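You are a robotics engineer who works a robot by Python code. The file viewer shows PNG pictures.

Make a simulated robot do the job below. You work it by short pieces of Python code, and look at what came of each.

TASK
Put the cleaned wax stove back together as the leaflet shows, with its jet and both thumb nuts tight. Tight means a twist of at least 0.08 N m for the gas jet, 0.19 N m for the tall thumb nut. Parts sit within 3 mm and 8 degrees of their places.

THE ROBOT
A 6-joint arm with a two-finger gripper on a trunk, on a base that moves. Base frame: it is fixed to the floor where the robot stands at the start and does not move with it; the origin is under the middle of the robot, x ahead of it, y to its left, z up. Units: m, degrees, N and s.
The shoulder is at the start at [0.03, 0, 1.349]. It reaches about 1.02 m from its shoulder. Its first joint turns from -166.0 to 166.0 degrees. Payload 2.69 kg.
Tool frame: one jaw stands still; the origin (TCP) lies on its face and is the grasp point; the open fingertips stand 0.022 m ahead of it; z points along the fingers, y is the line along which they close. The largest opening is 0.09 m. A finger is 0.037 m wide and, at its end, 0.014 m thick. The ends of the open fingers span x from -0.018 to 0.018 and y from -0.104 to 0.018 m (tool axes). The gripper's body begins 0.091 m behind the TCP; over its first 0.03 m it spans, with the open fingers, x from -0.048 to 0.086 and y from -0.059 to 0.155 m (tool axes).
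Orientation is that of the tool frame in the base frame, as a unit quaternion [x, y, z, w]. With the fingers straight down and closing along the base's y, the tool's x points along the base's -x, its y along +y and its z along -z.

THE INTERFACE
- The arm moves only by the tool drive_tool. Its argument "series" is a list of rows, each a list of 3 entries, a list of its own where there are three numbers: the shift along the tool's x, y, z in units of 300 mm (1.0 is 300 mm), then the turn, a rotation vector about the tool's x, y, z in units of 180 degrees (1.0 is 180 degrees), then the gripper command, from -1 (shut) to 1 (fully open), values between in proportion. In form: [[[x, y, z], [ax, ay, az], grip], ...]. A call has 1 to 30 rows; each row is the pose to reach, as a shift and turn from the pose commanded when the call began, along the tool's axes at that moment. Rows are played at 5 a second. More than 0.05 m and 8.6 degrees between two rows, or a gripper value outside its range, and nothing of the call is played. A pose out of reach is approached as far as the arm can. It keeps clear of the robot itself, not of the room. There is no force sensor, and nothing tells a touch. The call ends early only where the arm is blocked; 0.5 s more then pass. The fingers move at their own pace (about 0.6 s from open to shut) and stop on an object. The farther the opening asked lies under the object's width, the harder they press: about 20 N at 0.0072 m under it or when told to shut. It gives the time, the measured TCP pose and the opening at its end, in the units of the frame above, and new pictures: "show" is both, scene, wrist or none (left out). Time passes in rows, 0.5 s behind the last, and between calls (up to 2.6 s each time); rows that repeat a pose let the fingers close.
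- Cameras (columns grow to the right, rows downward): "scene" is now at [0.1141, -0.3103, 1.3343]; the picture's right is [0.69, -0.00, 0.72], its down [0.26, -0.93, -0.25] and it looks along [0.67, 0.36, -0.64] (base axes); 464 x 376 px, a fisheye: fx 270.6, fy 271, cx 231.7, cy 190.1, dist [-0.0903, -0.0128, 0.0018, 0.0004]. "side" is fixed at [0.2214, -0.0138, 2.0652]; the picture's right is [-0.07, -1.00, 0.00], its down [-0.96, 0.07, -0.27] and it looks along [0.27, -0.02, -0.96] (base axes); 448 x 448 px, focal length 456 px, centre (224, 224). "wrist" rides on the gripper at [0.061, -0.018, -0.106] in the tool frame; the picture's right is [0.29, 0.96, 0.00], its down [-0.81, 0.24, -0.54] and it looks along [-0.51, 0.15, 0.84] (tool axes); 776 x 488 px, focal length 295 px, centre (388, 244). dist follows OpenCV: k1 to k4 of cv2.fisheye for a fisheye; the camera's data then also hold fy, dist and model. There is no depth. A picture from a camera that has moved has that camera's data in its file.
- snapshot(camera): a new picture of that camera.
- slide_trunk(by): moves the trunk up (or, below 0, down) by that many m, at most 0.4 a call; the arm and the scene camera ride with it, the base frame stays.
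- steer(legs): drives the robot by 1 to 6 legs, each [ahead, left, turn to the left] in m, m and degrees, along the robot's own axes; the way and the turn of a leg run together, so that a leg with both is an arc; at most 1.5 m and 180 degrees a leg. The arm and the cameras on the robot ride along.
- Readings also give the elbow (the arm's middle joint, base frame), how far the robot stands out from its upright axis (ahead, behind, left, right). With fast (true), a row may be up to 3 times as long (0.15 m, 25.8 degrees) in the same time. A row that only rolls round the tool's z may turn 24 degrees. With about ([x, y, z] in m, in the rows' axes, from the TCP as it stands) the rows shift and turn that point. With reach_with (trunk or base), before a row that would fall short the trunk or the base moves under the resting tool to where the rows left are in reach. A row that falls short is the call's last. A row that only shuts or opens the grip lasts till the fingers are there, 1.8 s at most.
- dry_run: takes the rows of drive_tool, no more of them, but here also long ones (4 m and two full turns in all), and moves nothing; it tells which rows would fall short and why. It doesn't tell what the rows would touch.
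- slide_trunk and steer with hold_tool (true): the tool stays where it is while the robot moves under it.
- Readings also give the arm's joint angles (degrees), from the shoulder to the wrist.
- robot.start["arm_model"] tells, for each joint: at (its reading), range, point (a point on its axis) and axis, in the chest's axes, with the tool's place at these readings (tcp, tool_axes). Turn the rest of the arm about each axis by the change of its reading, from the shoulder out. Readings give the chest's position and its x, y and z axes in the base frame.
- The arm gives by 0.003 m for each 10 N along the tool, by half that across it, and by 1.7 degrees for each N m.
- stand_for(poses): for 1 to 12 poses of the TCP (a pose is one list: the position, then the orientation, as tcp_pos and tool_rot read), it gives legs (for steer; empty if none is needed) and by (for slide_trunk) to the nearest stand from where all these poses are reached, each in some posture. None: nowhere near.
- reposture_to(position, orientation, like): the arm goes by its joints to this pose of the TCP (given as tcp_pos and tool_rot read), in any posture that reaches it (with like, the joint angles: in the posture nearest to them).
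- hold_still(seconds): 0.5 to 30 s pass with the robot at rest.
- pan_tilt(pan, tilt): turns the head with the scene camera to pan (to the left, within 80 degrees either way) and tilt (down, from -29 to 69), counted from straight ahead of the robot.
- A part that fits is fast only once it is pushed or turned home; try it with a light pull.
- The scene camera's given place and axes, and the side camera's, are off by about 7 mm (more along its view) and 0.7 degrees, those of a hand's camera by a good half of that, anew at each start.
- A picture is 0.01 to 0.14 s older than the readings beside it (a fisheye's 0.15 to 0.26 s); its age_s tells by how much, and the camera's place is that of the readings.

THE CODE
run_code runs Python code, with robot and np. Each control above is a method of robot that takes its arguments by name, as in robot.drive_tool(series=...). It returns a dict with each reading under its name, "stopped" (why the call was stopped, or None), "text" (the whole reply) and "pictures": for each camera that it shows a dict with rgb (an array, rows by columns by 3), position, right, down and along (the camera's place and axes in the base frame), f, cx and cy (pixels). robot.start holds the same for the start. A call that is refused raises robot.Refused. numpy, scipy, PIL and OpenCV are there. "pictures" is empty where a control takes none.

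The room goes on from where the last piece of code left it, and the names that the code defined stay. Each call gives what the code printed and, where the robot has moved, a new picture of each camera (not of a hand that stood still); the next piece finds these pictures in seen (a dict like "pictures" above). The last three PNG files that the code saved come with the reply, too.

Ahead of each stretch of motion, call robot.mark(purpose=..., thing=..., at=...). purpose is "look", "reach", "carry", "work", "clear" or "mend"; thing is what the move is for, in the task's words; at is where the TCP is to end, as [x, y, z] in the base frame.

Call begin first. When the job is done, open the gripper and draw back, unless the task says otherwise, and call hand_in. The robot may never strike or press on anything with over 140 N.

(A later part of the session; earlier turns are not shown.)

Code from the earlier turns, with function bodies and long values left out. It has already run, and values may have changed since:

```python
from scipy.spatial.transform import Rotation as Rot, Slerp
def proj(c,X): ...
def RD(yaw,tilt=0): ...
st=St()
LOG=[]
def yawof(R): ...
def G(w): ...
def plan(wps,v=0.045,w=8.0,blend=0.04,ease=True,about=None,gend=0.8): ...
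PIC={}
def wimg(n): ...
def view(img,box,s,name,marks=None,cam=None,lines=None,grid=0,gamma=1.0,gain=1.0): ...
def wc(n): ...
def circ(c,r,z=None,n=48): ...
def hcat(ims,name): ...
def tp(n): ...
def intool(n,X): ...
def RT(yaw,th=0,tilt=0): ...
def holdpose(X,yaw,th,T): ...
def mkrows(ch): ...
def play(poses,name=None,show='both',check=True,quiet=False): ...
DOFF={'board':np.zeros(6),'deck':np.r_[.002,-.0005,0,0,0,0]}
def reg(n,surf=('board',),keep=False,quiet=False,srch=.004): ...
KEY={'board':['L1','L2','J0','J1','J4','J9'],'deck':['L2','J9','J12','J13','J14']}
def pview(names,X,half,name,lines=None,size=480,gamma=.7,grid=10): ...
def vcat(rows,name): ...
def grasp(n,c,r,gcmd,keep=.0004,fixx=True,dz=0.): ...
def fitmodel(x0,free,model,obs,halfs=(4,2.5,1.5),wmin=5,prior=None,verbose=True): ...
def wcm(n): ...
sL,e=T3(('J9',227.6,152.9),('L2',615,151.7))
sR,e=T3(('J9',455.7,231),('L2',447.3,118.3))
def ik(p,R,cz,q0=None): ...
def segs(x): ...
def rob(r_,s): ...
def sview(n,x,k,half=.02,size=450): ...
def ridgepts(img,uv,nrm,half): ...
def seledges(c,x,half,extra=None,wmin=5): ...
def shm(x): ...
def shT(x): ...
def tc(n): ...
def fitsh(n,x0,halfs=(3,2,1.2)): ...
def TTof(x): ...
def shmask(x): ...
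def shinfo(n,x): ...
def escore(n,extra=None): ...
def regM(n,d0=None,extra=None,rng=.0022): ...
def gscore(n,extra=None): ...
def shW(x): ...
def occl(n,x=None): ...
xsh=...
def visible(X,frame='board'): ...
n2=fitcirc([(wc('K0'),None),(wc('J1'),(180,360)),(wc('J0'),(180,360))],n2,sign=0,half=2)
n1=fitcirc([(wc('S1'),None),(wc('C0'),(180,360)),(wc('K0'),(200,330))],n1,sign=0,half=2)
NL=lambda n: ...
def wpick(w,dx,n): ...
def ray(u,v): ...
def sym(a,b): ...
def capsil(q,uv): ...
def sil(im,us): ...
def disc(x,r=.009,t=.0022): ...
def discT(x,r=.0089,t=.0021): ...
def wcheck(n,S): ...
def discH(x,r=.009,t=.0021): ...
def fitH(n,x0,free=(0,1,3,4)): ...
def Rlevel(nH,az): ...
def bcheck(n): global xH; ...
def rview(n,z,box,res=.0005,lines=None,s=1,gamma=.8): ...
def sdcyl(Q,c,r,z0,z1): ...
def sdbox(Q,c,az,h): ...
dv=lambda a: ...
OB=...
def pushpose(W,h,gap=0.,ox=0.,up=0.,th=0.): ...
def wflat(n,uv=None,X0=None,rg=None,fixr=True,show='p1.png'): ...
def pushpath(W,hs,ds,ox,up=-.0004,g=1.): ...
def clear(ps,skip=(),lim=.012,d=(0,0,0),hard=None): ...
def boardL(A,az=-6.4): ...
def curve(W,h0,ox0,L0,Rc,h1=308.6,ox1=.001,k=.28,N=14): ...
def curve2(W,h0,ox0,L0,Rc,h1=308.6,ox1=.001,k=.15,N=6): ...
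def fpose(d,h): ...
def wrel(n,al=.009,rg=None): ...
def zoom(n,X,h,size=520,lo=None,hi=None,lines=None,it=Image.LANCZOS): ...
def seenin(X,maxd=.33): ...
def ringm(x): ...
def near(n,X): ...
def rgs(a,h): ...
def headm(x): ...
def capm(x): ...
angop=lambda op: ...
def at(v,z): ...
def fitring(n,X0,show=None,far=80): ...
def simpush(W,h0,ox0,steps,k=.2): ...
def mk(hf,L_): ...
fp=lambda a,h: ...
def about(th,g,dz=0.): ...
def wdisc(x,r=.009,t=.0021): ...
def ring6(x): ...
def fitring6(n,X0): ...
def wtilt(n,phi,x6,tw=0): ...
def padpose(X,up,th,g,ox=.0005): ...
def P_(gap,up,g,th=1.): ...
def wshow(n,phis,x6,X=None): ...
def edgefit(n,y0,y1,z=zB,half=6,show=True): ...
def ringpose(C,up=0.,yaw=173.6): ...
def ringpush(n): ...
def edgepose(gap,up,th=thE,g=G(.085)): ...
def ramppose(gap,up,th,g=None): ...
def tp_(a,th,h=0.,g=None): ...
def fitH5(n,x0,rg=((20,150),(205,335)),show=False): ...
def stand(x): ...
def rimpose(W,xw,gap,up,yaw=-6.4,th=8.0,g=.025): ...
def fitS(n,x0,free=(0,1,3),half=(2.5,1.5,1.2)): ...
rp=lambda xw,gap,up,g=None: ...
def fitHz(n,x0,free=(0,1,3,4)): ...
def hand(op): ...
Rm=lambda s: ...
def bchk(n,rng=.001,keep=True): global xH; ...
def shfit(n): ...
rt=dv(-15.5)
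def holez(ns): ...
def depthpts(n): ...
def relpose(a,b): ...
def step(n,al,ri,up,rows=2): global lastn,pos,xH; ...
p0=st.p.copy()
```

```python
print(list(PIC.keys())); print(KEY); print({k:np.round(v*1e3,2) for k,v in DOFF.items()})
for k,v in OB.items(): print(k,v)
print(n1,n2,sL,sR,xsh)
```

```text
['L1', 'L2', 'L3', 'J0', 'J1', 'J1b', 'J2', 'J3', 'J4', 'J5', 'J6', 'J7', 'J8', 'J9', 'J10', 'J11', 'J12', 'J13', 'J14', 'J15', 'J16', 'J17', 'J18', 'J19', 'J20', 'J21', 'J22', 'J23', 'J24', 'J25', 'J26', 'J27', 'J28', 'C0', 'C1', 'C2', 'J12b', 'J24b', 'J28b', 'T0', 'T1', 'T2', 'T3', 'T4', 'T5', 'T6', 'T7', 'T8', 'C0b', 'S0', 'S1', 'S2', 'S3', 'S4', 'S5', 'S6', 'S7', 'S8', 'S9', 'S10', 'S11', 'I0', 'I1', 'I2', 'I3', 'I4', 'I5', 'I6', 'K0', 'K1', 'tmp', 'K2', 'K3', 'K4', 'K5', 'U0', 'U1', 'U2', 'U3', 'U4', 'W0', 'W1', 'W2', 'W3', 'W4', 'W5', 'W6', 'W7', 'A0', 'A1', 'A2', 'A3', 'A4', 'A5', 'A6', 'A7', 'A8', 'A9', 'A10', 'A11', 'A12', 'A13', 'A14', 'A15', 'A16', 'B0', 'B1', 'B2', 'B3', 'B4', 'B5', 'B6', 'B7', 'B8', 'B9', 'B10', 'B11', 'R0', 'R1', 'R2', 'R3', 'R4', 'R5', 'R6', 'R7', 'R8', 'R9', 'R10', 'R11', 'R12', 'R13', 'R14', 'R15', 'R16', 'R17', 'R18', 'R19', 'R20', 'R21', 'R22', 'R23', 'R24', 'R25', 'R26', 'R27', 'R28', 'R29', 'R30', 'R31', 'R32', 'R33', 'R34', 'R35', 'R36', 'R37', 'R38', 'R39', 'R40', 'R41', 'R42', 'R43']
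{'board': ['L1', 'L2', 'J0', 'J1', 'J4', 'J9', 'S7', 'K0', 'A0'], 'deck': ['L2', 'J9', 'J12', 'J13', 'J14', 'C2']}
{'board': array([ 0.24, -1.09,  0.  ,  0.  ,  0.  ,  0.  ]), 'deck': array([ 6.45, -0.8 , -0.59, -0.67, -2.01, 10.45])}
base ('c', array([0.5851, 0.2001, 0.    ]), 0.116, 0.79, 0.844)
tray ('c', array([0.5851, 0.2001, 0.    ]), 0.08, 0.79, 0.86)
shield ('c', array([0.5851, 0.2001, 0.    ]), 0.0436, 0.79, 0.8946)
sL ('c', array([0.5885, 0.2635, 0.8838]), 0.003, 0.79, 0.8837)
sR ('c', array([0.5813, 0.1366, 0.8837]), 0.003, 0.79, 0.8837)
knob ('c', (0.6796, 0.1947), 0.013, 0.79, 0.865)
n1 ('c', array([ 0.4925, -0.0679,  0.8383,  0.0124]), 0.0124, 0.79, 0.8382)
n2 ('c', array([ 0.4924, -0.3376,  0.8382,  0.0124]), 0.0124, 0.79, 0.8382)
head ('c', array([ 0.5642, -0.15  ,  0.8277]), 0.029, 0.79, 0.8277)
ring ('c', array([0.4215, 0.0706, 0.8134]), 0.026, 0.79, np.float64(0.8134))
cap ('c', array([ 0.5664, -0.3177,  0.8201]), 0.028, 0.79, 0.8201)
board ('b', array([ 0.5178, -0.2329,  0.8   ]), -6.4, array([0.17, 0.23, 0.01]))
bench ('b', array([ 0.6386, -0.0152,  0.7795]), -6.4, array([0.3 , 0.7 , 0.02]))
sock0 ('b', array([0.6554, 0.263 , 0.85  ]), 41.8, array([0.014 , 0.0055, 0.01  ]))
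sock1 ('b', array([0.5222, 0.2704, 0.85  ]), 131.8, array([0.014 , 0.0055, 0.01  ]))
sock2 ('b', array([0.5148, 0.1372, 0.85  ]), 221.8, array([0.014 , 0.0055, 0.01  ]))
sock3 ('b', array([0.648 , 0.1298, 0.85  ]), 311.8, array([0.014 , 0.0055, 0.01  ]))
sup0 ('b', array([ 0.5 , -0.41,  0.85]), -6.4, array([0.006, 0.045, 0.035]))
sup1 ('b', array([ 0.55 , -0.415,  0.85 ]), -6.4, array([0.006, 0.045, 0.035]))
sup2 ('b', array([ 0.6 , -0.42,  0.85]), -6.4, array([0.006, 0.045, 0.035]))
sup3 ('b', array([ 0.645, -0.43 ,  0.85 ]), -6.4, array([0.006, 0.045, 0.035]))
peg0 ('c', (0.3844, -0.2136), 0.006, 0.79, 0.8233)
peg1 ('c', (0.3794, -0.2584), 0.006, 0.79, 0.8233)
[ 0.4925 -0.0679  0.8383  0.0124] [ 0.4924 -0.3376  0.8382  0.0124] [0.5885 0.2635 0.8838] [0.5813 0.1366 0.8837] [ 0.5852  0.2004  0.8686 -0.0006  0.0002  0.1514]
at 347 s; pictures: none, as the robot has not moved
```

```python
for e in LOG:
    if e['name'] and e['name'].startswith('J'):
        r=e['r']; R=Rot.from_quat(r['tool_rot']); p=np.array(r['tcp_pos'])
        print(e['name'],'t',r['t'],'p',np.round(e['p']*1e3,1),'yaw %.1f'%yawof(e['R']),'th %.1f'%np.degrees(np.arcsin(e['R'].apply([0,1,0])[2])),'ask %.1f'%((e['g']+1)*45),'op %.1f'%(r['opening']*1e3),'err',np.round((p-e['p'])*1e3,1),np.round(np.degrees((R*e['R'].inv()).as_rotvec()),2))
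for j in robot.start['arm_model'] if isinstance(robot.start['arm_model'],list) else [robot.start['arm_model']]: print(j)
seenin(n1[:3])
```

```text
J0 t 20.2 p [ 595.  -228.4  903. ] yaw 150.0 th 0.0 ask 34.0 op 33.7 err [ 2.4 -0.7  0. ] [ 0.14  0.08 -0.27]
J1 t 21.7 p [ 590.3 -227.7  832.7] yaw 150.0 th 0.0 ask 27.0 op 26.3 err [-0.3  0.   1.7] [ 0.17  0.19 -0.27]
J2 t 22.7 p [ 590.9 -226.6  832.7] yaw 150.0 th 0.0 ask 0.0 op 13.8 err [ 0.3 -1.3  2.4] [ 0.16 -0.28 -0.38]
J3 t 24.2 p [ 590.9 -226.6  844.7] yaw 150.0 th 0.0 ask 0.0 op 0.0 err [-0.1 -0.3  1.1] [ 0.05 -0.25 -0.38]
J4 t 25.3 p [ 590.9 -226.6  856.7] yaw 150.0 th 10.0 ask 25.0 op 24.6 err [-0.3 -0.8  0.8] [ 0.11 -0.12 -0.24]
J5 t 26.9 p [ 595.3 -222.2  832.6] yaw 150.0 th 11.0 ask 19.5 op 19.4 err [ 2.8 -1.4 -0.6] [-0.08 -0.09 -0.16]
J6 t 27.3 p [ 595.2 -222.5  830.1] yaw 150.0 th 11.0 ask 19.5 op 19.4 err [ 2.6 -1.1  1.6] [-0.11 -0.2  -0.15]
J7 t 28.2 p [ 595.2 -222.5  831.1] yaw 150.0 th 11.0 ask 11.0 op 15.8 err [ 2.7 -1.3  0.6] [ 0.06 -0.01 -0.17]
J8 t 29.5 p [ 595.2 -222.5  845.1] yaw 150.0 th 11.0 ask 11.0 op 15.8 err [ 2.  -1.   1.2] [-0.05  0.02 -0.17]
J9 t 33.5 p [586.1 193.1 917.9] yaw -175.0 th 11.0 ask 11.0 op 15.8 err [ 3.1 -1.   1.1] [ 0.09 -0.   -0.28]
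J10 t 34.8 p [586.2 193.2 884. ] yaw -175.0 th 11.0 ask 11.0 op 15.8 err [ 1.8 -1.8  0.5] [ 0.09 -0.   -0.28]
J11 t 35.6 p [586.7 193.1 880. ] yaw -175.0 th 11.0 ask 11.0 op 15.8 err [ 2.6 -1.7 -1. ] [ 0.09 -0.   -0.28]
J12 t 36.1 p [586.8 193.2 877. ] yaw -175.0 th 11.0 ask 11.0 op 15.8 err [ 1.6 -0.7  0.6] [ 0.09 -0.   -0.28]
J13 t 39.5 p [578.9 202.9 876.3] yaw 60.0 th 11.0 ask 8.0 op 15.0 err [ 2.6 -2.9  1. ] [-0.38  0.2  -0.03]
J14 t 44.3 p [591.8 197.4 875.6] yaw -120.0 th 11.0 ask 8.0 op 15.0 err [ 1.3 -3.   0.8] [ 0.06  0.39 -0.4 ]
J15 t 49.0 p [589.7 192.8 876. ] yaw -155.0 th 11.0 ask 23.0 op 23.1 err [ 3.1 -0.8 -0.4] [-0.17  0.04 -0.07]
J16 t 50.1 p [587.  194.5 876.2] yaw -155.0 th 11.0 ask 8.0 op 15.9 err [ 3.2 -0.9  0.6] [-0.28 -0.   -0.29]
J17 t 54.1 p [577.7 202.9 875.3] yaw 60.0 th 11.0 ask 8.0 op 15.3 err [ 2.5 -1.9  1.1] [-0.14 -0.03 -0.37]
J18 t 59.0 p [591.2 197.7 874.4] yaw -120.0 th 11.0 ask 8.0 op 15.5 err [ 0.8 -1.6  0.9] [-0.09  0.18 -0.24]
J19 t 63.9 p [588.  193.6 874.6] yaw -155.0 th 11.0 ask 23.0 op 23.5 err [ 1.9 -2.   0.1] [-0.15 -0.07 -0.05]
J20 t 65.0 p [587.  194.4 873.6] yaw -155.0 th 11.0 ask 0.0 op 15.5 err [ 3.1 -0.7  0.7] [-0.15 -0.07 -0.05]
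J21 t 68.4 p [577.3 195.3 873.1] yaw 115.0 th 11.0 ask 0.0 op 15.5 err [ 3.7 -1.8  1.8] [ 0.07 -0.26 -0.14]
J22 t 70.8 p [576.4 201.6 873. ] yaw 60.0 th 11.0 ask 0.0 op 15.5 err [ 3.4 -0.3  1.6] [-0.18 -0.19 -0.38]
J23 t 75.5 p [590.7 197.8 872.8] yaw -120.0 th 11.0 ask 0.0 op 14.9 err [ 1.  -0.9  0.1] [-0.11  0.19  0.01]
J24 t 80.3 p [586.6 193.9 874.1] yaw -155.0 th 11.0 ask 23.0 op 23.7 err [ 2.4 -2.1  1.2] [-0.12 -0.21 -0.38]
J25 t 81.3 p [586.  194.7 874.1] yaw -155.0 th 11.0 ask 0.0 op 15.7 err [ 2.9 -0.2 -0.3] [-0.25 -0.12 -0.39]
J26 t 85.9 p [576.3 203.  874. ] yaw 60.0 th 11.0 ask 0.0 op 15.1 err [ 3.8 -1.8 -1.5] [-0.23  0.15 -0.1 ]
J27 t 91.0 p [589.4 198.  873.5] yaw -120.0 th 11.0 ask 0.0 op 16.1 err [ 0.8 -1.2  0.7] [-0.15  0.28 -0.25]
J28 t 91.7 p [589.8 197.8 874. ] yaw -120.0 th 11.0 ask 19.5 op 20.0 err [ 2.3 -1.3 -1.5] [-0.23 -0.04 -0.34]
{'at': [87.02, 19.9, 0.0, 117.71, -0.01, 42.32, -87.02], 'range': [[-164.0, 164.0], [-84.0, 118.0], [0.0, 0.0], [2.0, 147.0], [-164.0, 164.0], [-115.0, 115.0], [-172.0, 172.0]], 'point': [[0.0294, 0.0027, -0.1724], [0.0293, 0.003, 0.0007], [0.0314, -0.0381, 0.1152], [0.0382, -0.1711, 0.369], [0.044, -0.2811, 0.3074], [0.053, -0.4529, 0.1198], [0.053, -0.4531, 0.0498]], 'axis': [[0.0005, -0.0023, -1.0], [0.9986, 0.052, 0.0004], [0.0, 0.0, 0.0], [0.9986, 0.052, 0.0004], [0.0354, -0.6749, -0.737], [0.9986, 0.0521, 0.0003], [0.0005, -0.0035, -1.0]], 'slides': [False, False, False, False, False, False, False], 'tcp': [0.0531, -0.4537, -0.1182], 'tool_axes': [[-1.0, -0.0001, -0.0005], [-0.0001, 1.0, -0.0035], [0.0005, -0.0035, -1.0]]}
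at 347 s; pictures: none, as the robot has not moved
```

```python
s1=seenin(n1[:3],.22); s2=seenin(n2[:3],.25); print(s1); print(s2)
a=sorted(s1,key=lambda q:q[1])[:3]+sorted(s1,key=lambda q:q[3])[:3]
ims=pview([q[0] for q in a],n1[:3]-[0,0,.012],.022,None,size=440)
vcat([ims[:3],ims[3:]],'p1.png')
```

```text
[('R17', 0.208, 100, 29), ('R18', 0.21, 100, 29), ('R22', 0.166, 84, 36)]
[('J1', 0.214, 30, 30), ('J1b', 0.214, 30, 30), ('J2', 0.215, 31, 30), ('J4', 0.239, 33, 32), ('J5', 0.235, 34, 25), ('J6', 0.235, 34, 25), ('J7', 0.234, 33, 25), ('J8', 0.241, 34, 28), ('K0', 0.178, 180, 37)]
at 347 s; pictures: p1.png
```

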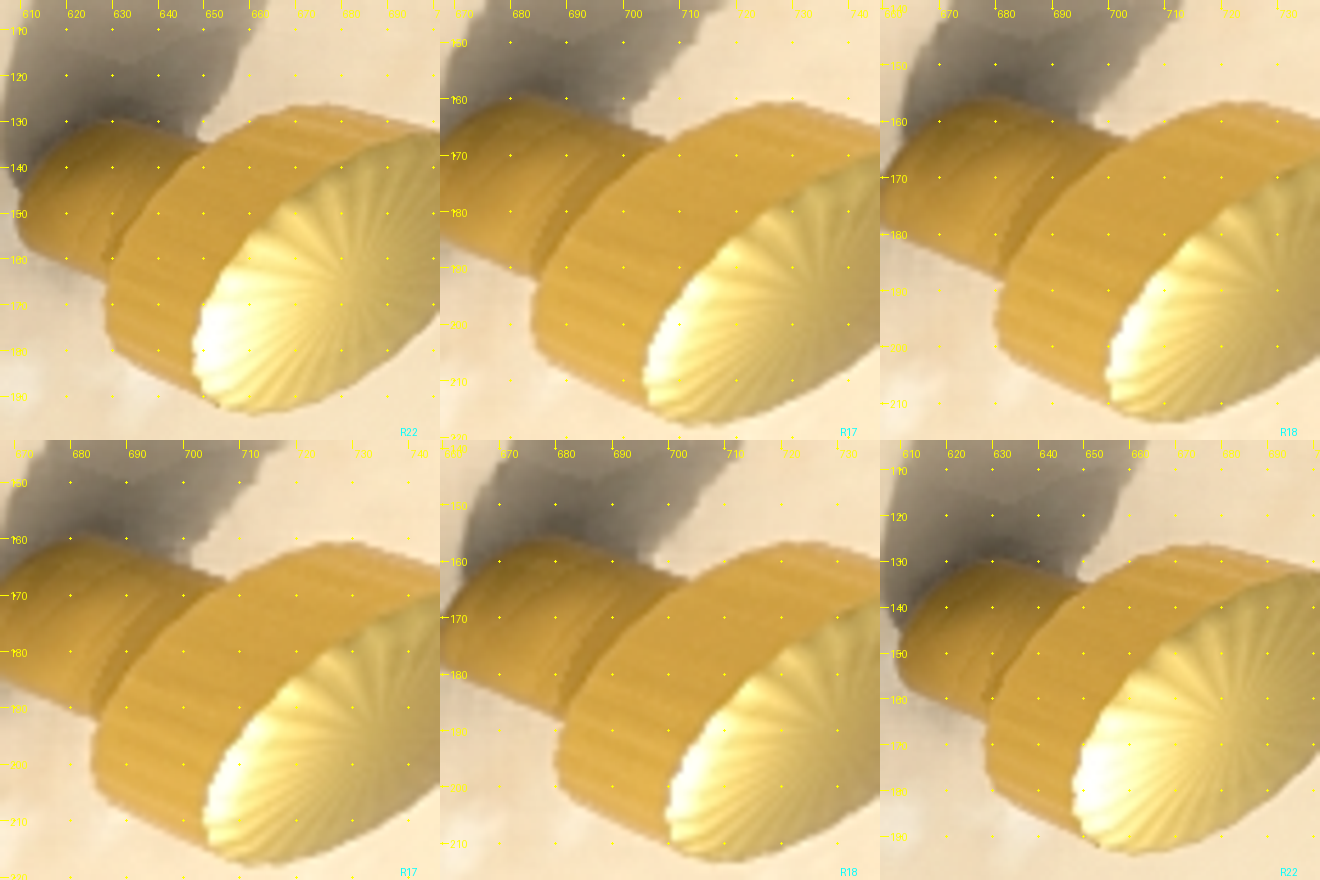

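```python
def nutT(th,D):
    t=np.radians(th); z1=.022-D/np.cos(t); return np.array([0,-.0004-.0124*np.cos(t),z1-.0124*np.sin(t)])
def clr1(p,R,op,keys=('shield','tray','base','knob','sock0','sock1','sock2','sock3')):
    out={}
    for hn,Pt in hand(op).items():
        Q=p+R.apply(Pt); out[hn]=min((sdcyl(Q,*OB[k][1:]) if OB[k][0]=='c' else sdbox(Q,*OB[k][1:])).min() for k in keys)
        m=(Q[:,1]>.02)&(Q[:,1]<.49)&(Q[:,2]<1.08)
        if m.any(): out['leaf']=min(out.get('leaf',9),((.72+(Q[m,2]-.8)*.53)-Q[m,0]).min()*.88)
    return {k:round(v*1e3,1) for k,v in out.items() if v<.06}
for nm,s,ys in (('R',sR,range(110,-121,-15)),('L',sL,range(270,59,-15))):
    q0=None
    for y in (ys if nm=='R' else list(ys)[::-1]):
        p,R=holdpose([s[0],s[1],.9013],y,24,nutT(24,.005)); q,e=ik(p,R,1.02,q0); q0=q
        print(nm,y,q,e,clr1(p,R,.022),clr1(p,R,.029).get('mov'))
```

```text
R 110 [-26.  52.   0.  60.   2.  92. -85.] 0.0 {'fix': np.float64(13.7), 'mov': np.float64(-3.2)} -6.3
R 95 [-24.  51.   0.  62.   8.  90. -73.] 0.0 {'fix': np.float64(8.6), 'mov': np.float64(-0.6)} -0.6
R 80 [-22.  49.   0.  65.  13.  86. -61.] 0.0 {'fix': np.float64(3.7), 'mov': np.float64(4.8)} 7.7
R 65 [-20.  47.   0.  70.  17.  81. -50.] 0.0 {'fix': np.float64(0.5), 'mov': np.float64(11.9)} 16.3
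R 50 [-19.  44.   0.  75.  21.  75. -39.] 0.0 {'fix': np.float64(0.5), 'mov': np.float64(18.8)} 21.3
R 35 [-18.  41.   0.  81.  25.  67. -28.] 0.0 {'fix': np.float64(0.5), 'mov': np.float64(23.6)} 21.4
R 20 [-18.  38.   0.  86.  28.  59. -18.] 0.0 {'fix': np.float64(1.2), 'mov': np.float64(24.8)} 22.5
R 5 [-18.  35.   0.  92.  31.  51.  -6.] 0.0 {'fix': np.float64(2.6), 'mov': np.float64(25.2)} 23.4
R -10 [-19.  33.   0.  97.  32.  43.   7.] 0.0 {'fix': np.float64(2.6), 'mov': np.float64(25.3)} 23.4
R -25 [-20.  30.   0. 101.  30.  35.  23.] 0.0 {'fix': np.float64(1.2), 'mov': np.float64(24.8)} 22.6
R -40 [-23.  29.   0. 103.  24.  28.  43.] 0.0 {'fix': np.float64(0.5), 'mov': np.float64(24.2)} 21.5
R -55 [-25.  28.   0. 105.  10.  24.  71.] 0.0 {'fix': np.float64(0.5), 'mov': np.float64(19.4)} 21.3
R -70 [-28.  28.   0. 105.  -7.  23. 104.] 0.0 {'fix': np.float64(0.5), 'mov': np.float64(12.8)} 17.3
R -85 [-30.  29.   0. 104. -22.  27. 133.] 0.0 {'fix': np.float64(3.1), 'mov': np.float64(5.6)} 8.7
R -100 [-32.  30.   0. 101. -29.  34. 154.] 0.0 {'fix': np.float64(7.9), 'mov': np.float64(-0.3)} 0.3
R -115 [-34.  32.   0.  97. -31.  42. 171.] 0.0 {'fix': np.float64(13.1), 'mov': np.float64(-3.2)} -5.9
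L 60 [-29.  57.   0.  51.  21.  86. -35.] 0.0 {'fix': np.float64(14.8), 'mov': np.float64(-3.2)} -6.3
L 75 [-30.  61.   0.  42.  17.  94. -46.] 0.0 {'fix': np.float64(9.7), 'mov': np.float64(-1.9)} -1.9
L 90 [-32.  66.   0.  32.  13. 102. -58.] 0.0 {'fix': np.float64(4.6), 'mov': np.float64(3.2)} 5.6
L 105 [-33.  72.   0.  21.   8. 110. -71.] 0.0 {'fix': np.float64(0.8), 'mov': np.float64(10.1)} 14.1
L 120 [-35.  76.   0.  12.   2. 116. -84.] 0.0012 {'fix': np.float64(0.5), 'mov': np.float64(17.4)} 21.1
L 135 [-37.  76.   0.  11.  -4. 116. -99.] 0.0008 {'fix': np.float64(0.5), 'mov': np.float64(22.4)} 21.3
L 150 [ -38.   82.    0.   -1.  -10.  121. -115.] 0.0 {'fix': np.float64(0.6), 'mov': np.float64(24.8)} 22.2
L 165 [ -40.   87.    0.  -11.  -16.  123. -132.] 0.0 {'fix': np.float64(2.2), 'mov': np.float64(25.1)} 23.1
L 180 [ -41.   91.    0.  -21.  -21.  124. -149.] 0.0 {'fix': np.float64(2.7), 'mov': np.float64(25.3)} 23.5
L 195 [ -42.   95.    0.  -30.  -25.  123. -165.] 0.0 {'fix': np.float64(1.5), 'mov': np.float64(24.9)} 22.8
L 210 [ -43.   99.    0.  -38.  -28.  122. -181.] 0.0 {'fix': np.float64(0.5), 'mov': np.float64(24.8)} 21.7
L 225 [ -43.  102.    0.  -46.  -28.  119. -196.] 0.0 {'fix': np.float64(0.5), 'mov': np.float64(20.5)} 21.3
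L 240 [ -43.  105.    0.  -52.  -26.  117. -211.] 0.0 {'fix': np.float64(0.5), 'mov': np.float64(14.5)} 18.7
L 255 [ -42.  107.    0.  -58.  -22.  115. -225.] 0.0 {'fix': np.float64(2.1), 'mov': np.float64(7.1)} 10.6
L 270 [ -41.  109.    0.  -62.  -17.  114. -239.] 0.0 {'fix': np.float64(6.6), 'mov': np.float64(1.4)} 2.2
at 347 s; pictures: none, as the robot has not moved
```

```python
print({k:v for k,v in st.r.items() if k not in('pictures','text')})
dB=np.array([.0014,-.0006,0])
thN=20; TN=nutT(thN,.0075); print(TN)
pg,Rg=holdpose(n1[:3]-dB,0,thN,TN); pg=pg+RD(0).apply([0,.0025,0])
Rmid=st.R*Rot.from_rotvec((st.R.inv()*Rg).as_rotvec()*.55)
print(np.degrees((st.R.inv()*Rg).magnitude()))
ps=plan([(st.p+[-.005,-.022,.026],st.R,G(.024),.02),(np.array([.535,.02,.935]),Rmid,G(.033)),(pg+[0,0,.035],Rg,G(.033)),(pg,Rg,G(.033),.02)],blend=[.012,.05,.02])
clear(ps,d=(.003,-.001,0))
print(robot.dry_run(series=mkrows(ps[:30]))['text'])
q=np.array(st.r['joint angles'])
for p,R,g in ps[::3]:
    q,e=ik(p,R,1.02,q); print(np.round(p,3),q,e)
```

```text
{'stopped': None, 't': 347.0, 'tcp_pos': [0.5869, 0.1223, 0.8903], 'tool_rot': [0.609, 0.432, 0.515, -0.42], 'opening': 0.021, 'joint angles': [-3.6, 48.4, 0.0, 112.2, 106.0, 77.4, 22.5], 'elbow': [0.3572, -0.117, 1.2626], "joints allow a turn about the tool's z of": [150.0, -190.0], 'trunk travel left (down, up)': [-0.088, 0.452], 'robot x, y, heading': [0.0013, -0.1409, 0.1], 'stands out': [0.654, 0.27, 0.286, 0.27], 'chest position': [0.0042, -0.1378, 1.0198], 'chest axes': [[1.0, 0.0013, -0.0034], [-0.0013, 1.0, -0.0003], [0.0034, 0.0003, 1.0]], 'head pan, tilt': [5.0, 45.0]}
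[ 0.     -0.0121  0.0098]
118.18316960819739
19 rows; fix-n1 3.0@18, fix-sR 3.6@0, mov-n1 5.8@18, mov-board 7.4@18
every row is in reach
[0.581 0.117 0.898] [ -3.  48.   0. 113. 106.  78.  23.] 0.0
[0.567 0.081 0.921] [  1.  43.   0. 111.  90.  76.  20.] 0.0
[0.552 0.052 0.927] [  3.  39.   0. 106.  72.  73.  13.] 0.0
[0.535 0.021 0.927] [  3.  35.   0. 105.  57.  70.   4.] 0.0
[ 0.517 -0.011  0.915] [  2.  30.   0. 108.  44.  62.  -6.] 0.0
[ 0.498 -0.044  0.894] [  1.  25.   0. 115.  34.  49. -19.] 0.0
[ 0.491 -0.057  0.852] [  0.  27.   0. 119.  33.  39. -27.] 0.0
at 347 s; pictures: scene, wrist, side
```

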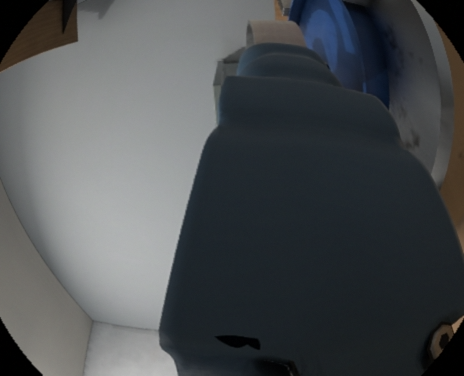

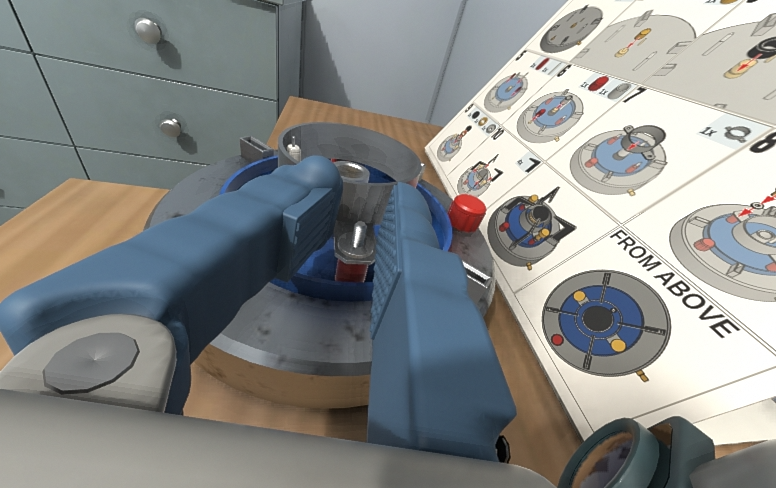

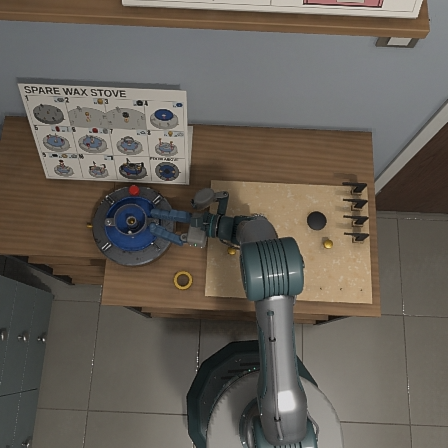

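```python
play(plan([(st.p+[-.005,-.022,.026],st.R,G(.024),.018)]),None,show=None,quiet=True)
robot.mark(purpose='reach',thing='tall thumb nut',at=[float(a) for a in pg])
ps=plan([(np.array([.535,.02,.935]),Rmid,G(.033)),(pg+[0,0,.035],Rg,G(.033)),(pg,Rg,G(.033),.02)],blend=[.05,.02])
clear(ps,d=(.002,-.001,0),hard=.001)
play(ps,'N0')
DOFF['board']=np.r_[dB,0,0,0]; reg('N0',('board',))
def nutm(x):
    R=Rot.from_rotvec([x[3]*10,x[4]*10,0]); f=lambda r,z:np.array(x[:3])+R.apply(circ([0,0,z],r,n=73))
    return {'t':f(x[5],0),'hb':f(x[5],-x[6]),'sb':f(x[7],-x[8]),'st':f(x[7],-x[6])}
xn=np.r_[n1[:3],0,0,.0124,.0105,.0065,.028]
pview(['N0'],n1[:3]-[0,0,.012],.025,'p1.png',lines=list(nutm(xn).values()),size=800)
```

```text
18 rows; fix-n1 2.9@17, mov-n1 5.7@17, mov-board 7.4@17
t 352.6 tcp [ 0.4938 -0.0585  0.8535] yaw -0.1 err mm [ 2.7 -1.7  1.9] rot err [ 0.04  0.02 -0.11] open 0.0333 J [0.4, 26.6, 0.0, 119.1, 33.0, 39.0, -26.9] chestz 1.0204 stop None
N0 board matches 590 med 0.16 d mm [ 1.73 -0.16  1.24] deg [0.07 0.03 0.04]
at 353 s; pictures: scene, wrist, side, p1.png
```

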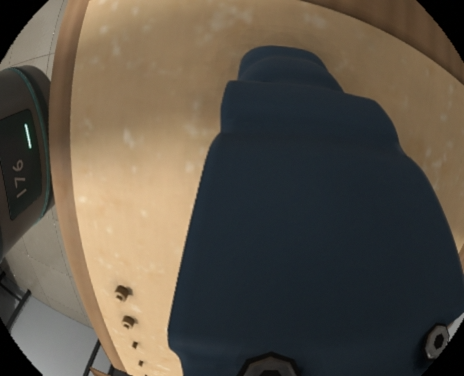

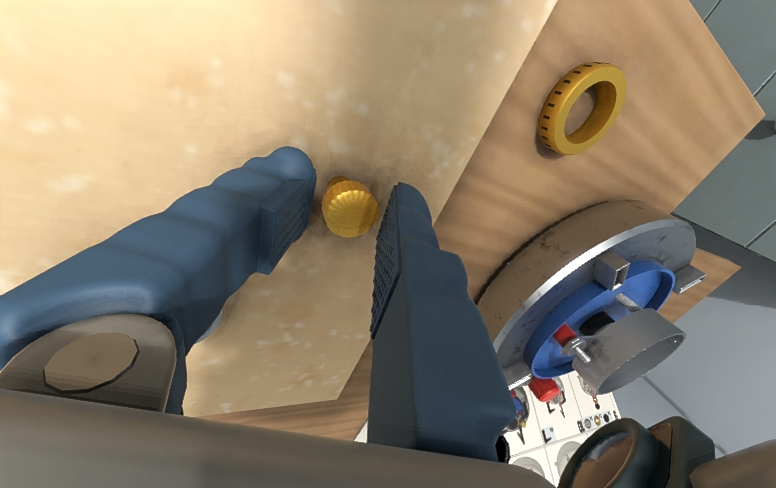

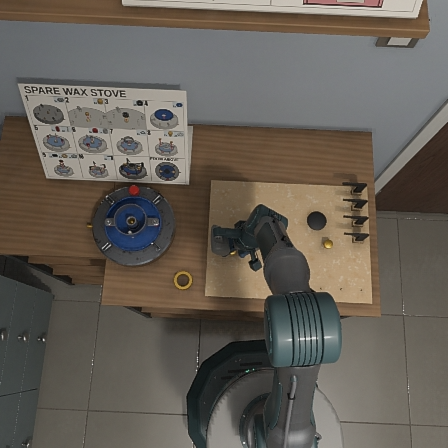

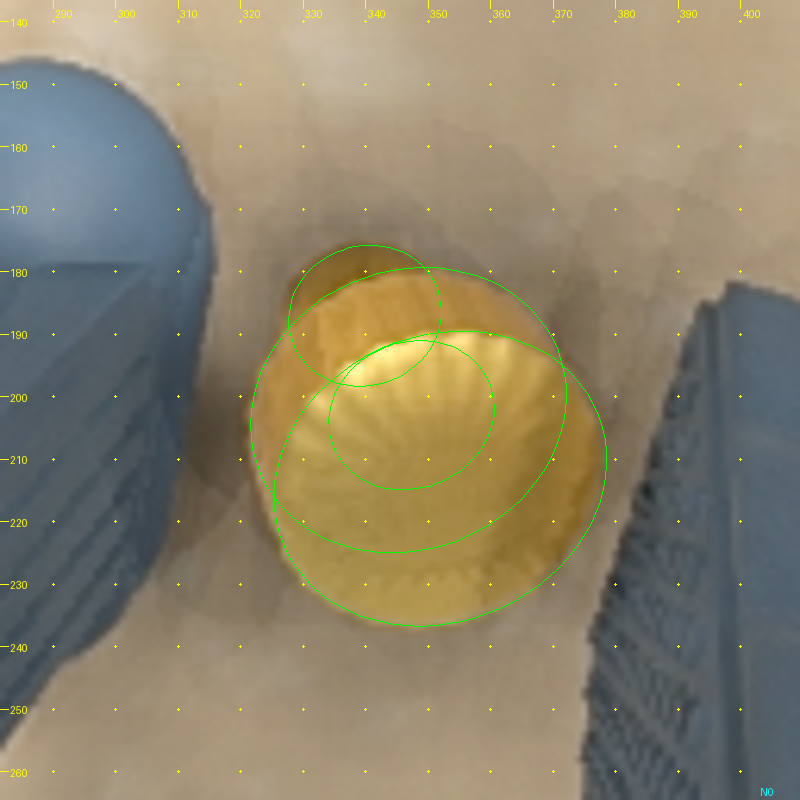

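```python
rows,T=grasp('N0',n1[:3],.0124,.0195,keep=.0007,dz=-.0012)
play(rows,'N1',show='wrist')
def fitnut(n,x0,c=None,free=(0,1,2,3,4),zs=.0006):
    c=c or tc(n); x0=np.array(x0)
    return fitmodel(x0,free,c.get('model',nutm),[(c,'t',(200,400),0,2),(c,'t',(50,150),0,None),(c,'hb',(40,100),0,2),(c,'hb',(160,190),0,2),(c,'sb',(70,175),0,2)],halfs=(3,2,1.5),wmin=3,prior=lambda y:np.r_[(y[2]-x0[2])/zs*.3,(y[3:5]-x0[3:5])/.005*.3])
reg('N1',('board',))
x1=fitnut('N1',xn,wcm('N1')); print(np.round(x1[:3]*1e3,2),np.round(np.degrees(x1[3:5]*10),2),np.round(intool('N1',x1[:3])*1e3,2))
pview(['N1'],n1[:3]-[0,0,.012],.025,'p1.png',lines=list(nutm(x1).values()),size=800)
```

```text
gap 3.6 T [ -0.  -11.4   9.8]
t 353.9 tcp [ 0.4934 -0.0605  0.8516] yaw -0.1 err mm [ 2.6 -0.8  1.2] rot err [ 0.04  0.13 -0.09] open 0.0244 J [0.7, 26.8, 0.0, 119.0, 32.9, 39.1, -27.1] chestz 1.0204 stop None
N1 board matches 590 med 0.17 d mm [1.89 0.57 1.47] deg [0.   0.12 0.03]
fit n 63 med 0.20
[492.88 -67.37 838.82] [-0.87  0.87] [ -0.19 -12.16   9.42]
at 354 s; pictures: scene, wrist, side, p1.png
```

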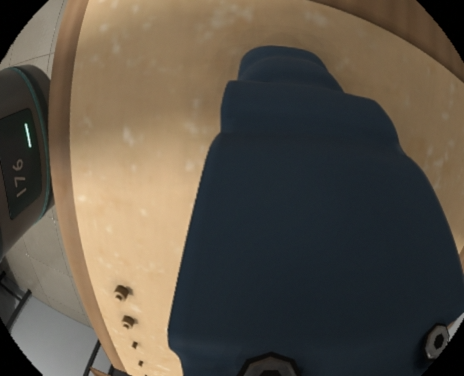

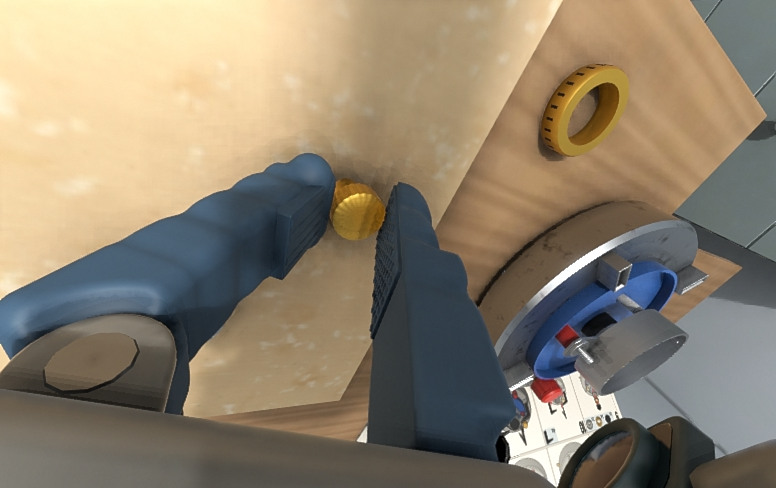

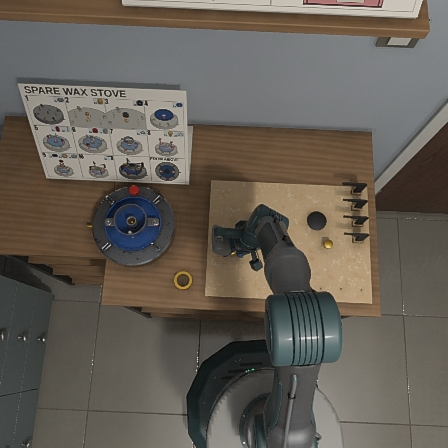

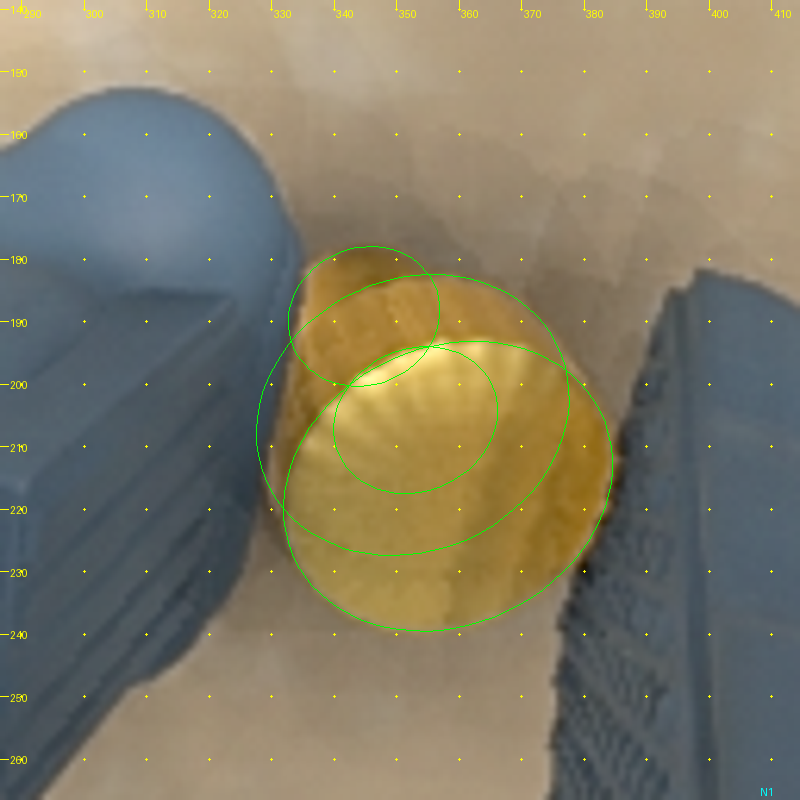

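```python
p,R=tp('N1'); TN1=intool('N1',x1[:3]); axN=R.inv().apply(Rot.from_rotvec([x1[3]*10,x1[4]*10,0]).apply([0,0,1]))
dD=np.array([.0045,0,.0005])
pt,Rt=holdpose(np.array([sR[0],sR[1],.8837+.028+.0045])-dD,78,thN,TN1)
robot.mark(purpose='carry',thing='tall thumb nut',at=[float(a) for a in pt])
ps=plan([(st.p+[0,0,.03],st.R,st.g,.02),(np.array([.53,.03,.945]),RT(45,thN),st.g),(pt+[0,0,.018],Rt,st.g),(pt,Rt,st.g,.012)],blend=[.012,.04,.012])
clear(ps,skip=('n1',),d=dD,hard=.002)
play(ps,'N2')
DOFF['deck']=np.r_[dD,0,0,np.radians(.65)]
regM('N2',extra=occl('N2'),rng=.002)
```

```text
14 rows;
t 357.9 tcp [0.5733 0.1364 0.9286] yaw 77.9 err mm [ 4.5 -1.7 -0.1] rot err [-0.24 -0.07 -0.08] open 0.0244 J [-22.5, 44.8, 0.0, 70.7, 11.2, 81.1, -58.8] chestz 1.0198 stop None
N2 edges 75 med 0.11 d mm [ 4.21 -0.19 -0.5 ] deg [-0.06  0.05  0.64]
scores [55, 55, 55, 54]
at 358 s; pictures: scene, wrist, side
```

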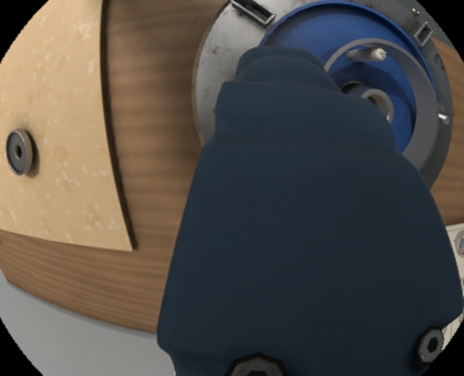

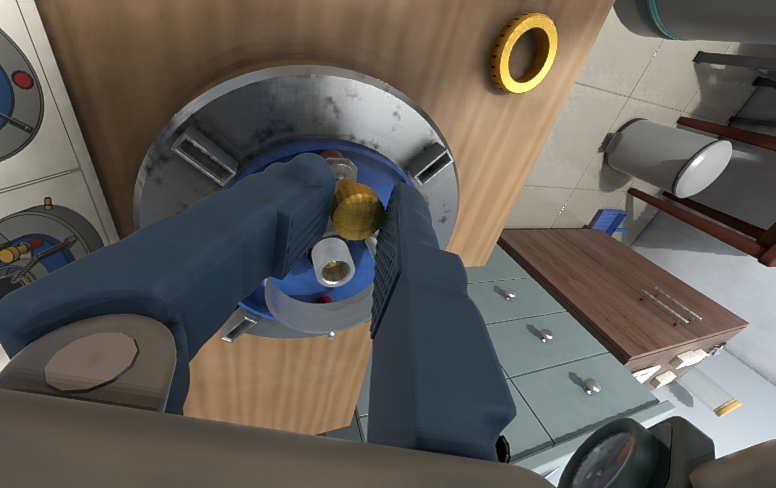

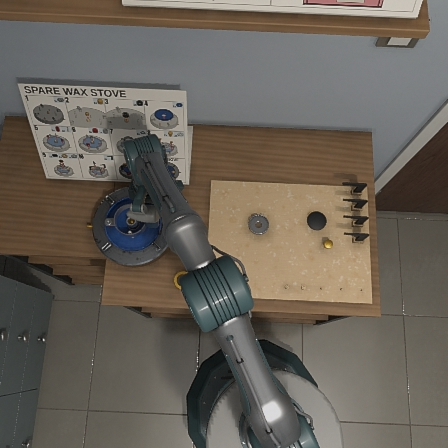

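```python
def nutchk(n,s,T,ax,png='p1.png',fit=True):
    p,R=tp(n); X=p+R.apply(T); a=R.apply(ax); x=np.r_[X,-a[1]/10,a[0]/10,xn[5:]]
    if fit:
        x2=fitnut(n,x,wcm(n),zs=.0004); print('moved in the jaws',np.round((x2[:3]-X)*1e3,2),np.round(np.degrees((x2[3:5]-x[3:5])*10),2))
    B=X-a*.028; print('bottom from stud tip',np.round((B-s[:3])*1e3,2),'tilt',np.round(np.degrees(a[:2]),2),'top z %.4f'%X[2])
    L_=list(nutm(x).values()); L_=[L_[0],L_[1][:],L_[2],circ(s,.003),circ(s,.0079,z=.8733)]
    c=wc(n); u,v=proj(c,X)[0]; bx=(int(u)-45,int(v)-65,int(u)+40,int(v)+35)
    hcat([view(c['rgb'],bx,8,None,cam=c,lines=L_,grid=10,gamma=.65,gain=1.2),view(c['rgb'],bx,8,None,grid=10,gamma=.65,gain=1.2)],png); return B-s[:3]
DOFF['deck']=PIC['N2']['d'].copy()
e=nutchk('N2',sR,TN1,axN)
```

```text
fit n 62 med 0.14
moved in the jaws [-0.01 -0.03  0.14] [ 0.47 -0.6 ]
bottom from stud tip [ 0.04 -0.58  3.51] tilt [-0.66  0.96] top z 0.9152
at 358 s; pictures: p1.png
```

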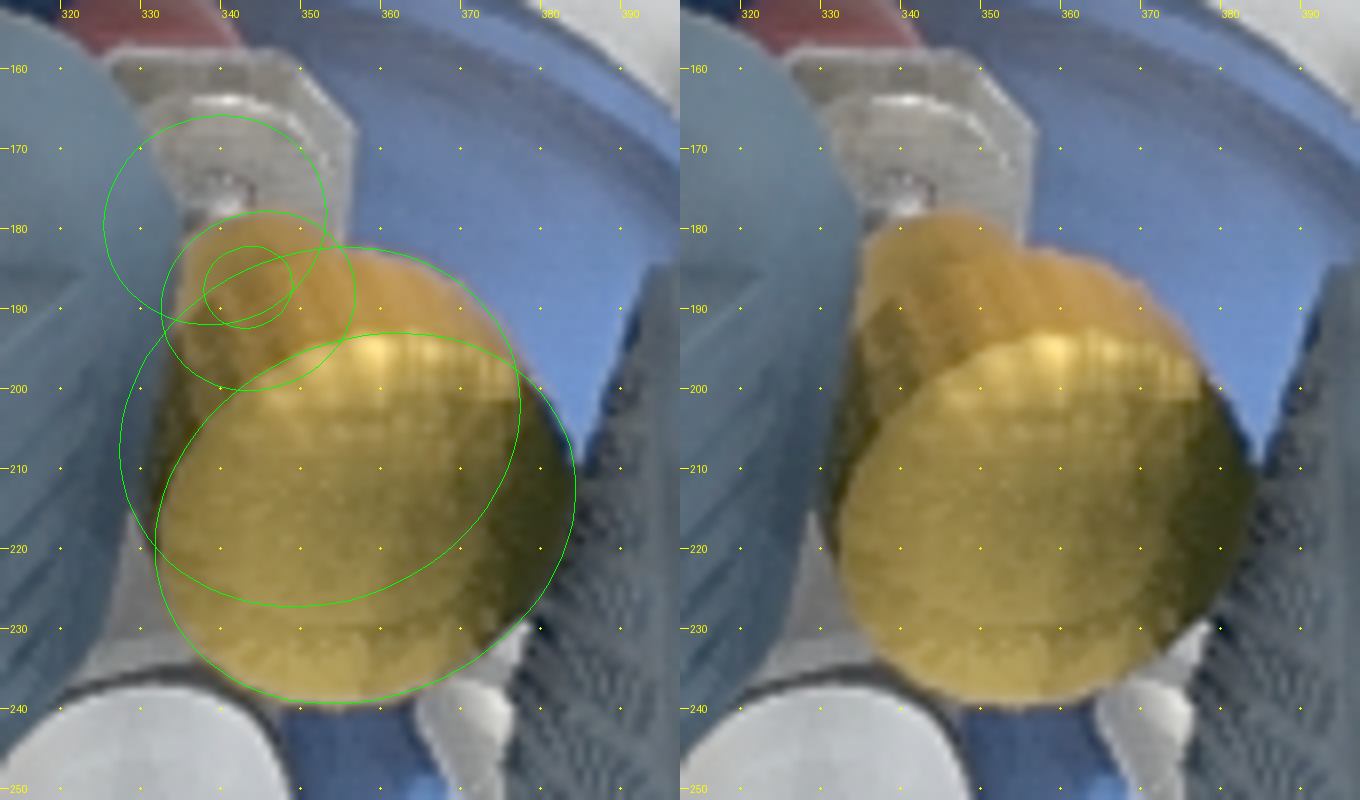

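```python
c=wc('N2'); bx=(320,152,362,194)
L_=[circ(sR,.003,z=.8733),circ(sR,.009,z=.8733),circ(sR,.003,z=.877)]
hcat([view(c['rgb'],bx,16,None,cam=c,lines=L_,grid=10,gamma=.9,gain=1.5),view(c['rgb'],bx,16,None,grid=10,gamma=.9,gain=1.5)],'p1.png')
print(proj(c,np.array([sL,sR])))
pview(['N2'],sL,.012,'p2.png',lines=[circ(sL,.003),circ(sL,.0023)],size=500)
```

```text
[[331.4191 337.0183]
 [343.546  187.4893]]
at 358 s; pictures: p1.png, p2.png
```

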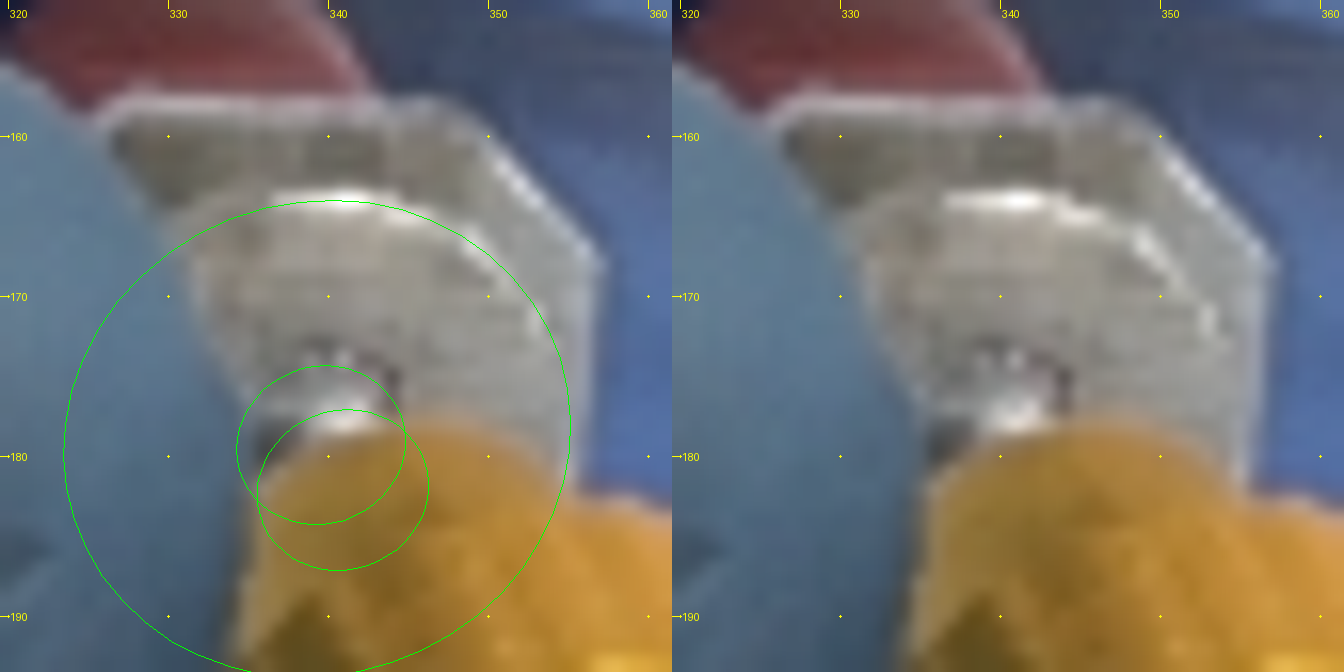

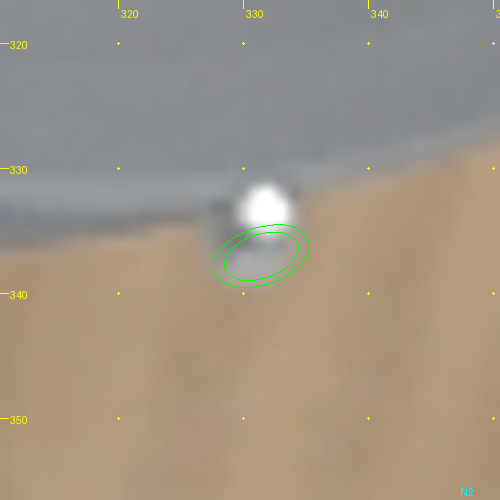

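```python
def down(n,dxyz,rows=3,R=None,g=None):
    p0=st.p.copy(); d=np.array(dxyz)*1e-3; R=R or st.R
    play([(p0+[*(d[:2]*min(1,(i+1)/max(1,rows-2))),d[2]*(i+1)/rows],R,st.g if g is None else g) for i in range(rows)],n,show='wrist')
    regM(n,extra=occl(n),rng=.001)
down('N3',(0,.3,-6.5),4)
e=nutchk('N3',sR,TN1,axN)
```

```text
t 359.0 tcp [0.5731 0.1363 0.9219] yaw 77.9 err mm [ 4.3 -2.1 -0.3] rot err [-0.24 -0.07 -0.08] open 0.0244 J [-22.5, 45.3, 0.0, 70.8, 11.2, 80.6, -58.9] chestz 1.0198 stop None
N3 edges 69 med 0.13 d mm [ 4.84 -0.09 -0.57] deg [-0.1   0.04  0.63]
scores [52, 52, 51, 51]
fit n 62 med 0.17
moved in the jaws [-0.06 -0.01  0.09] [ 0.57 -0.66]
bottom from stud tip [ 0.67 -0.22 -3.06] tilt [-0.68  1.01] top z 0.9086
at 359 s; pictures: scene, wrist, side, p1.png
```

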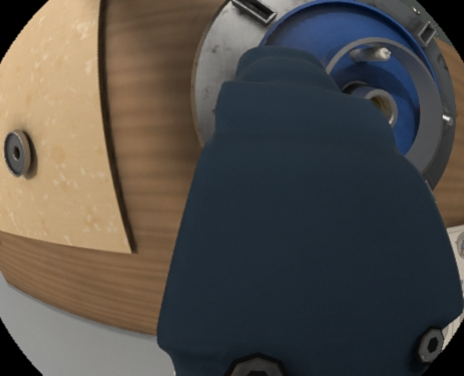

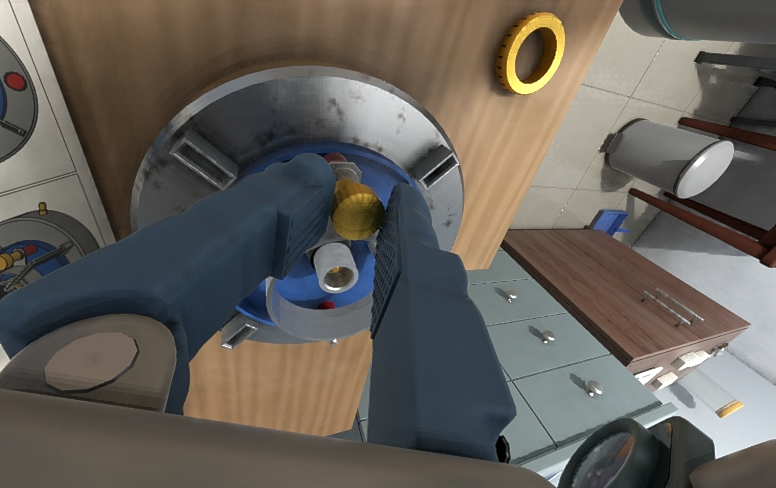

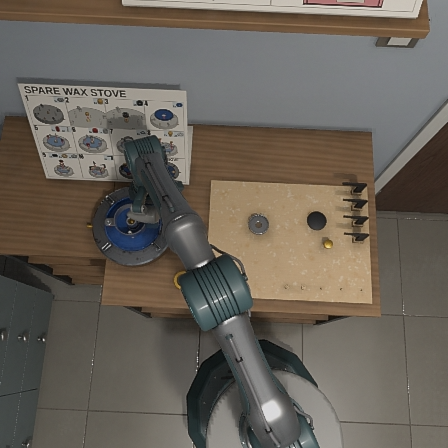

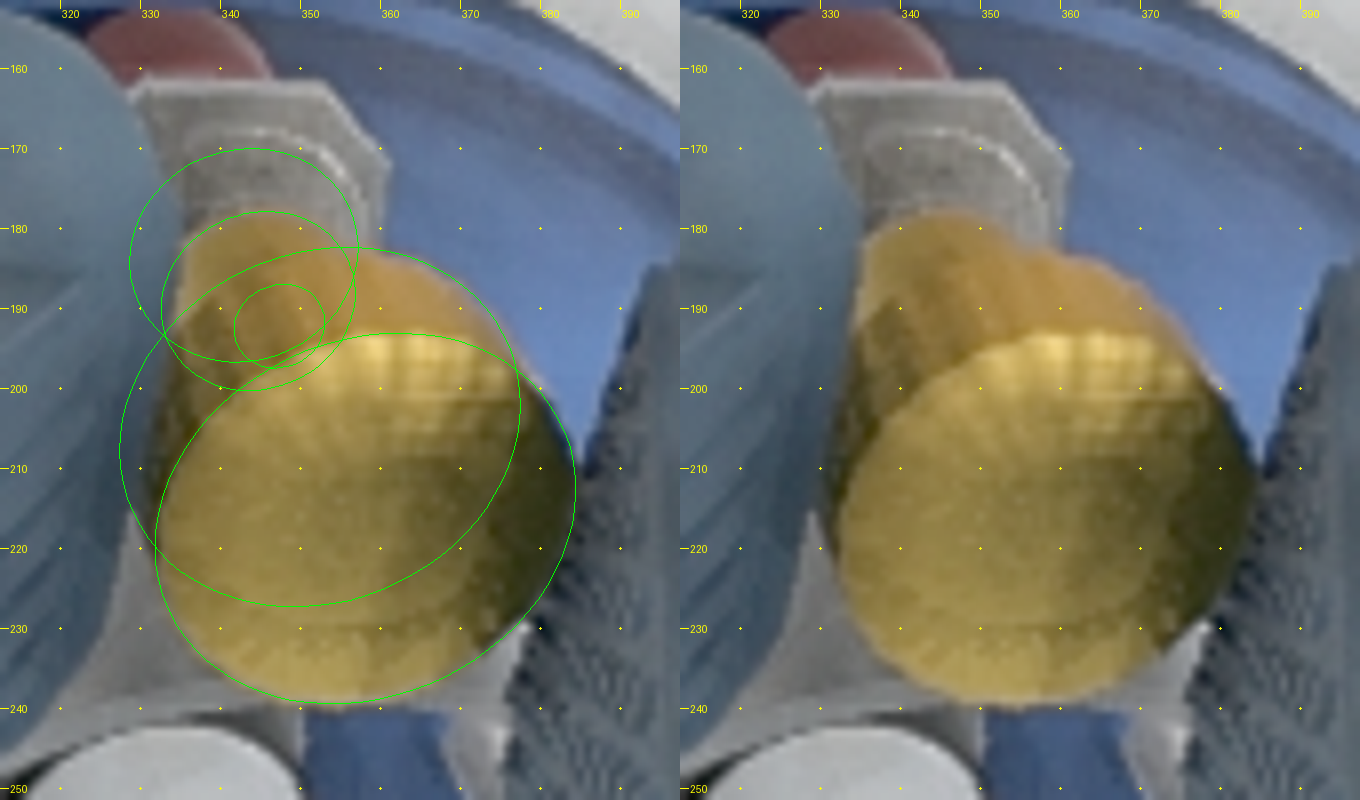

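```python
down('N4',(-.5,0,-5.2),3)
e=nutchk('N4',sR,TN1,axN)
```

```text
t 359.9 tcp [0.5727 0.1363 0.9163] yaw 77.9 err mm [ 4.4 -2.1 -0.7] rot err [-0.24 -0.07 -0.08] open 0.0244 J [-22.5, 45.4, 0.0, 71.3, 11.2, 80.0, -59.0] chestz 1.0198 stop None
N4 edges 67 med 0.11 d mm [ 5.47 -0.05  0.22] deg [-0.14  0.03  0.77]
scores [50, 50, 50, 49]
fit n 62 med 0.16
moved in the jaws [ 0.07 -0.05 -0.08] [-0.06  0.47]
bottom from stud tip [ 0.82 -0.18 -7.47] tilt [-0.69  1.04] top z 0.9042
at 360 s; pictures: scene, wrist, side, p1.png
```

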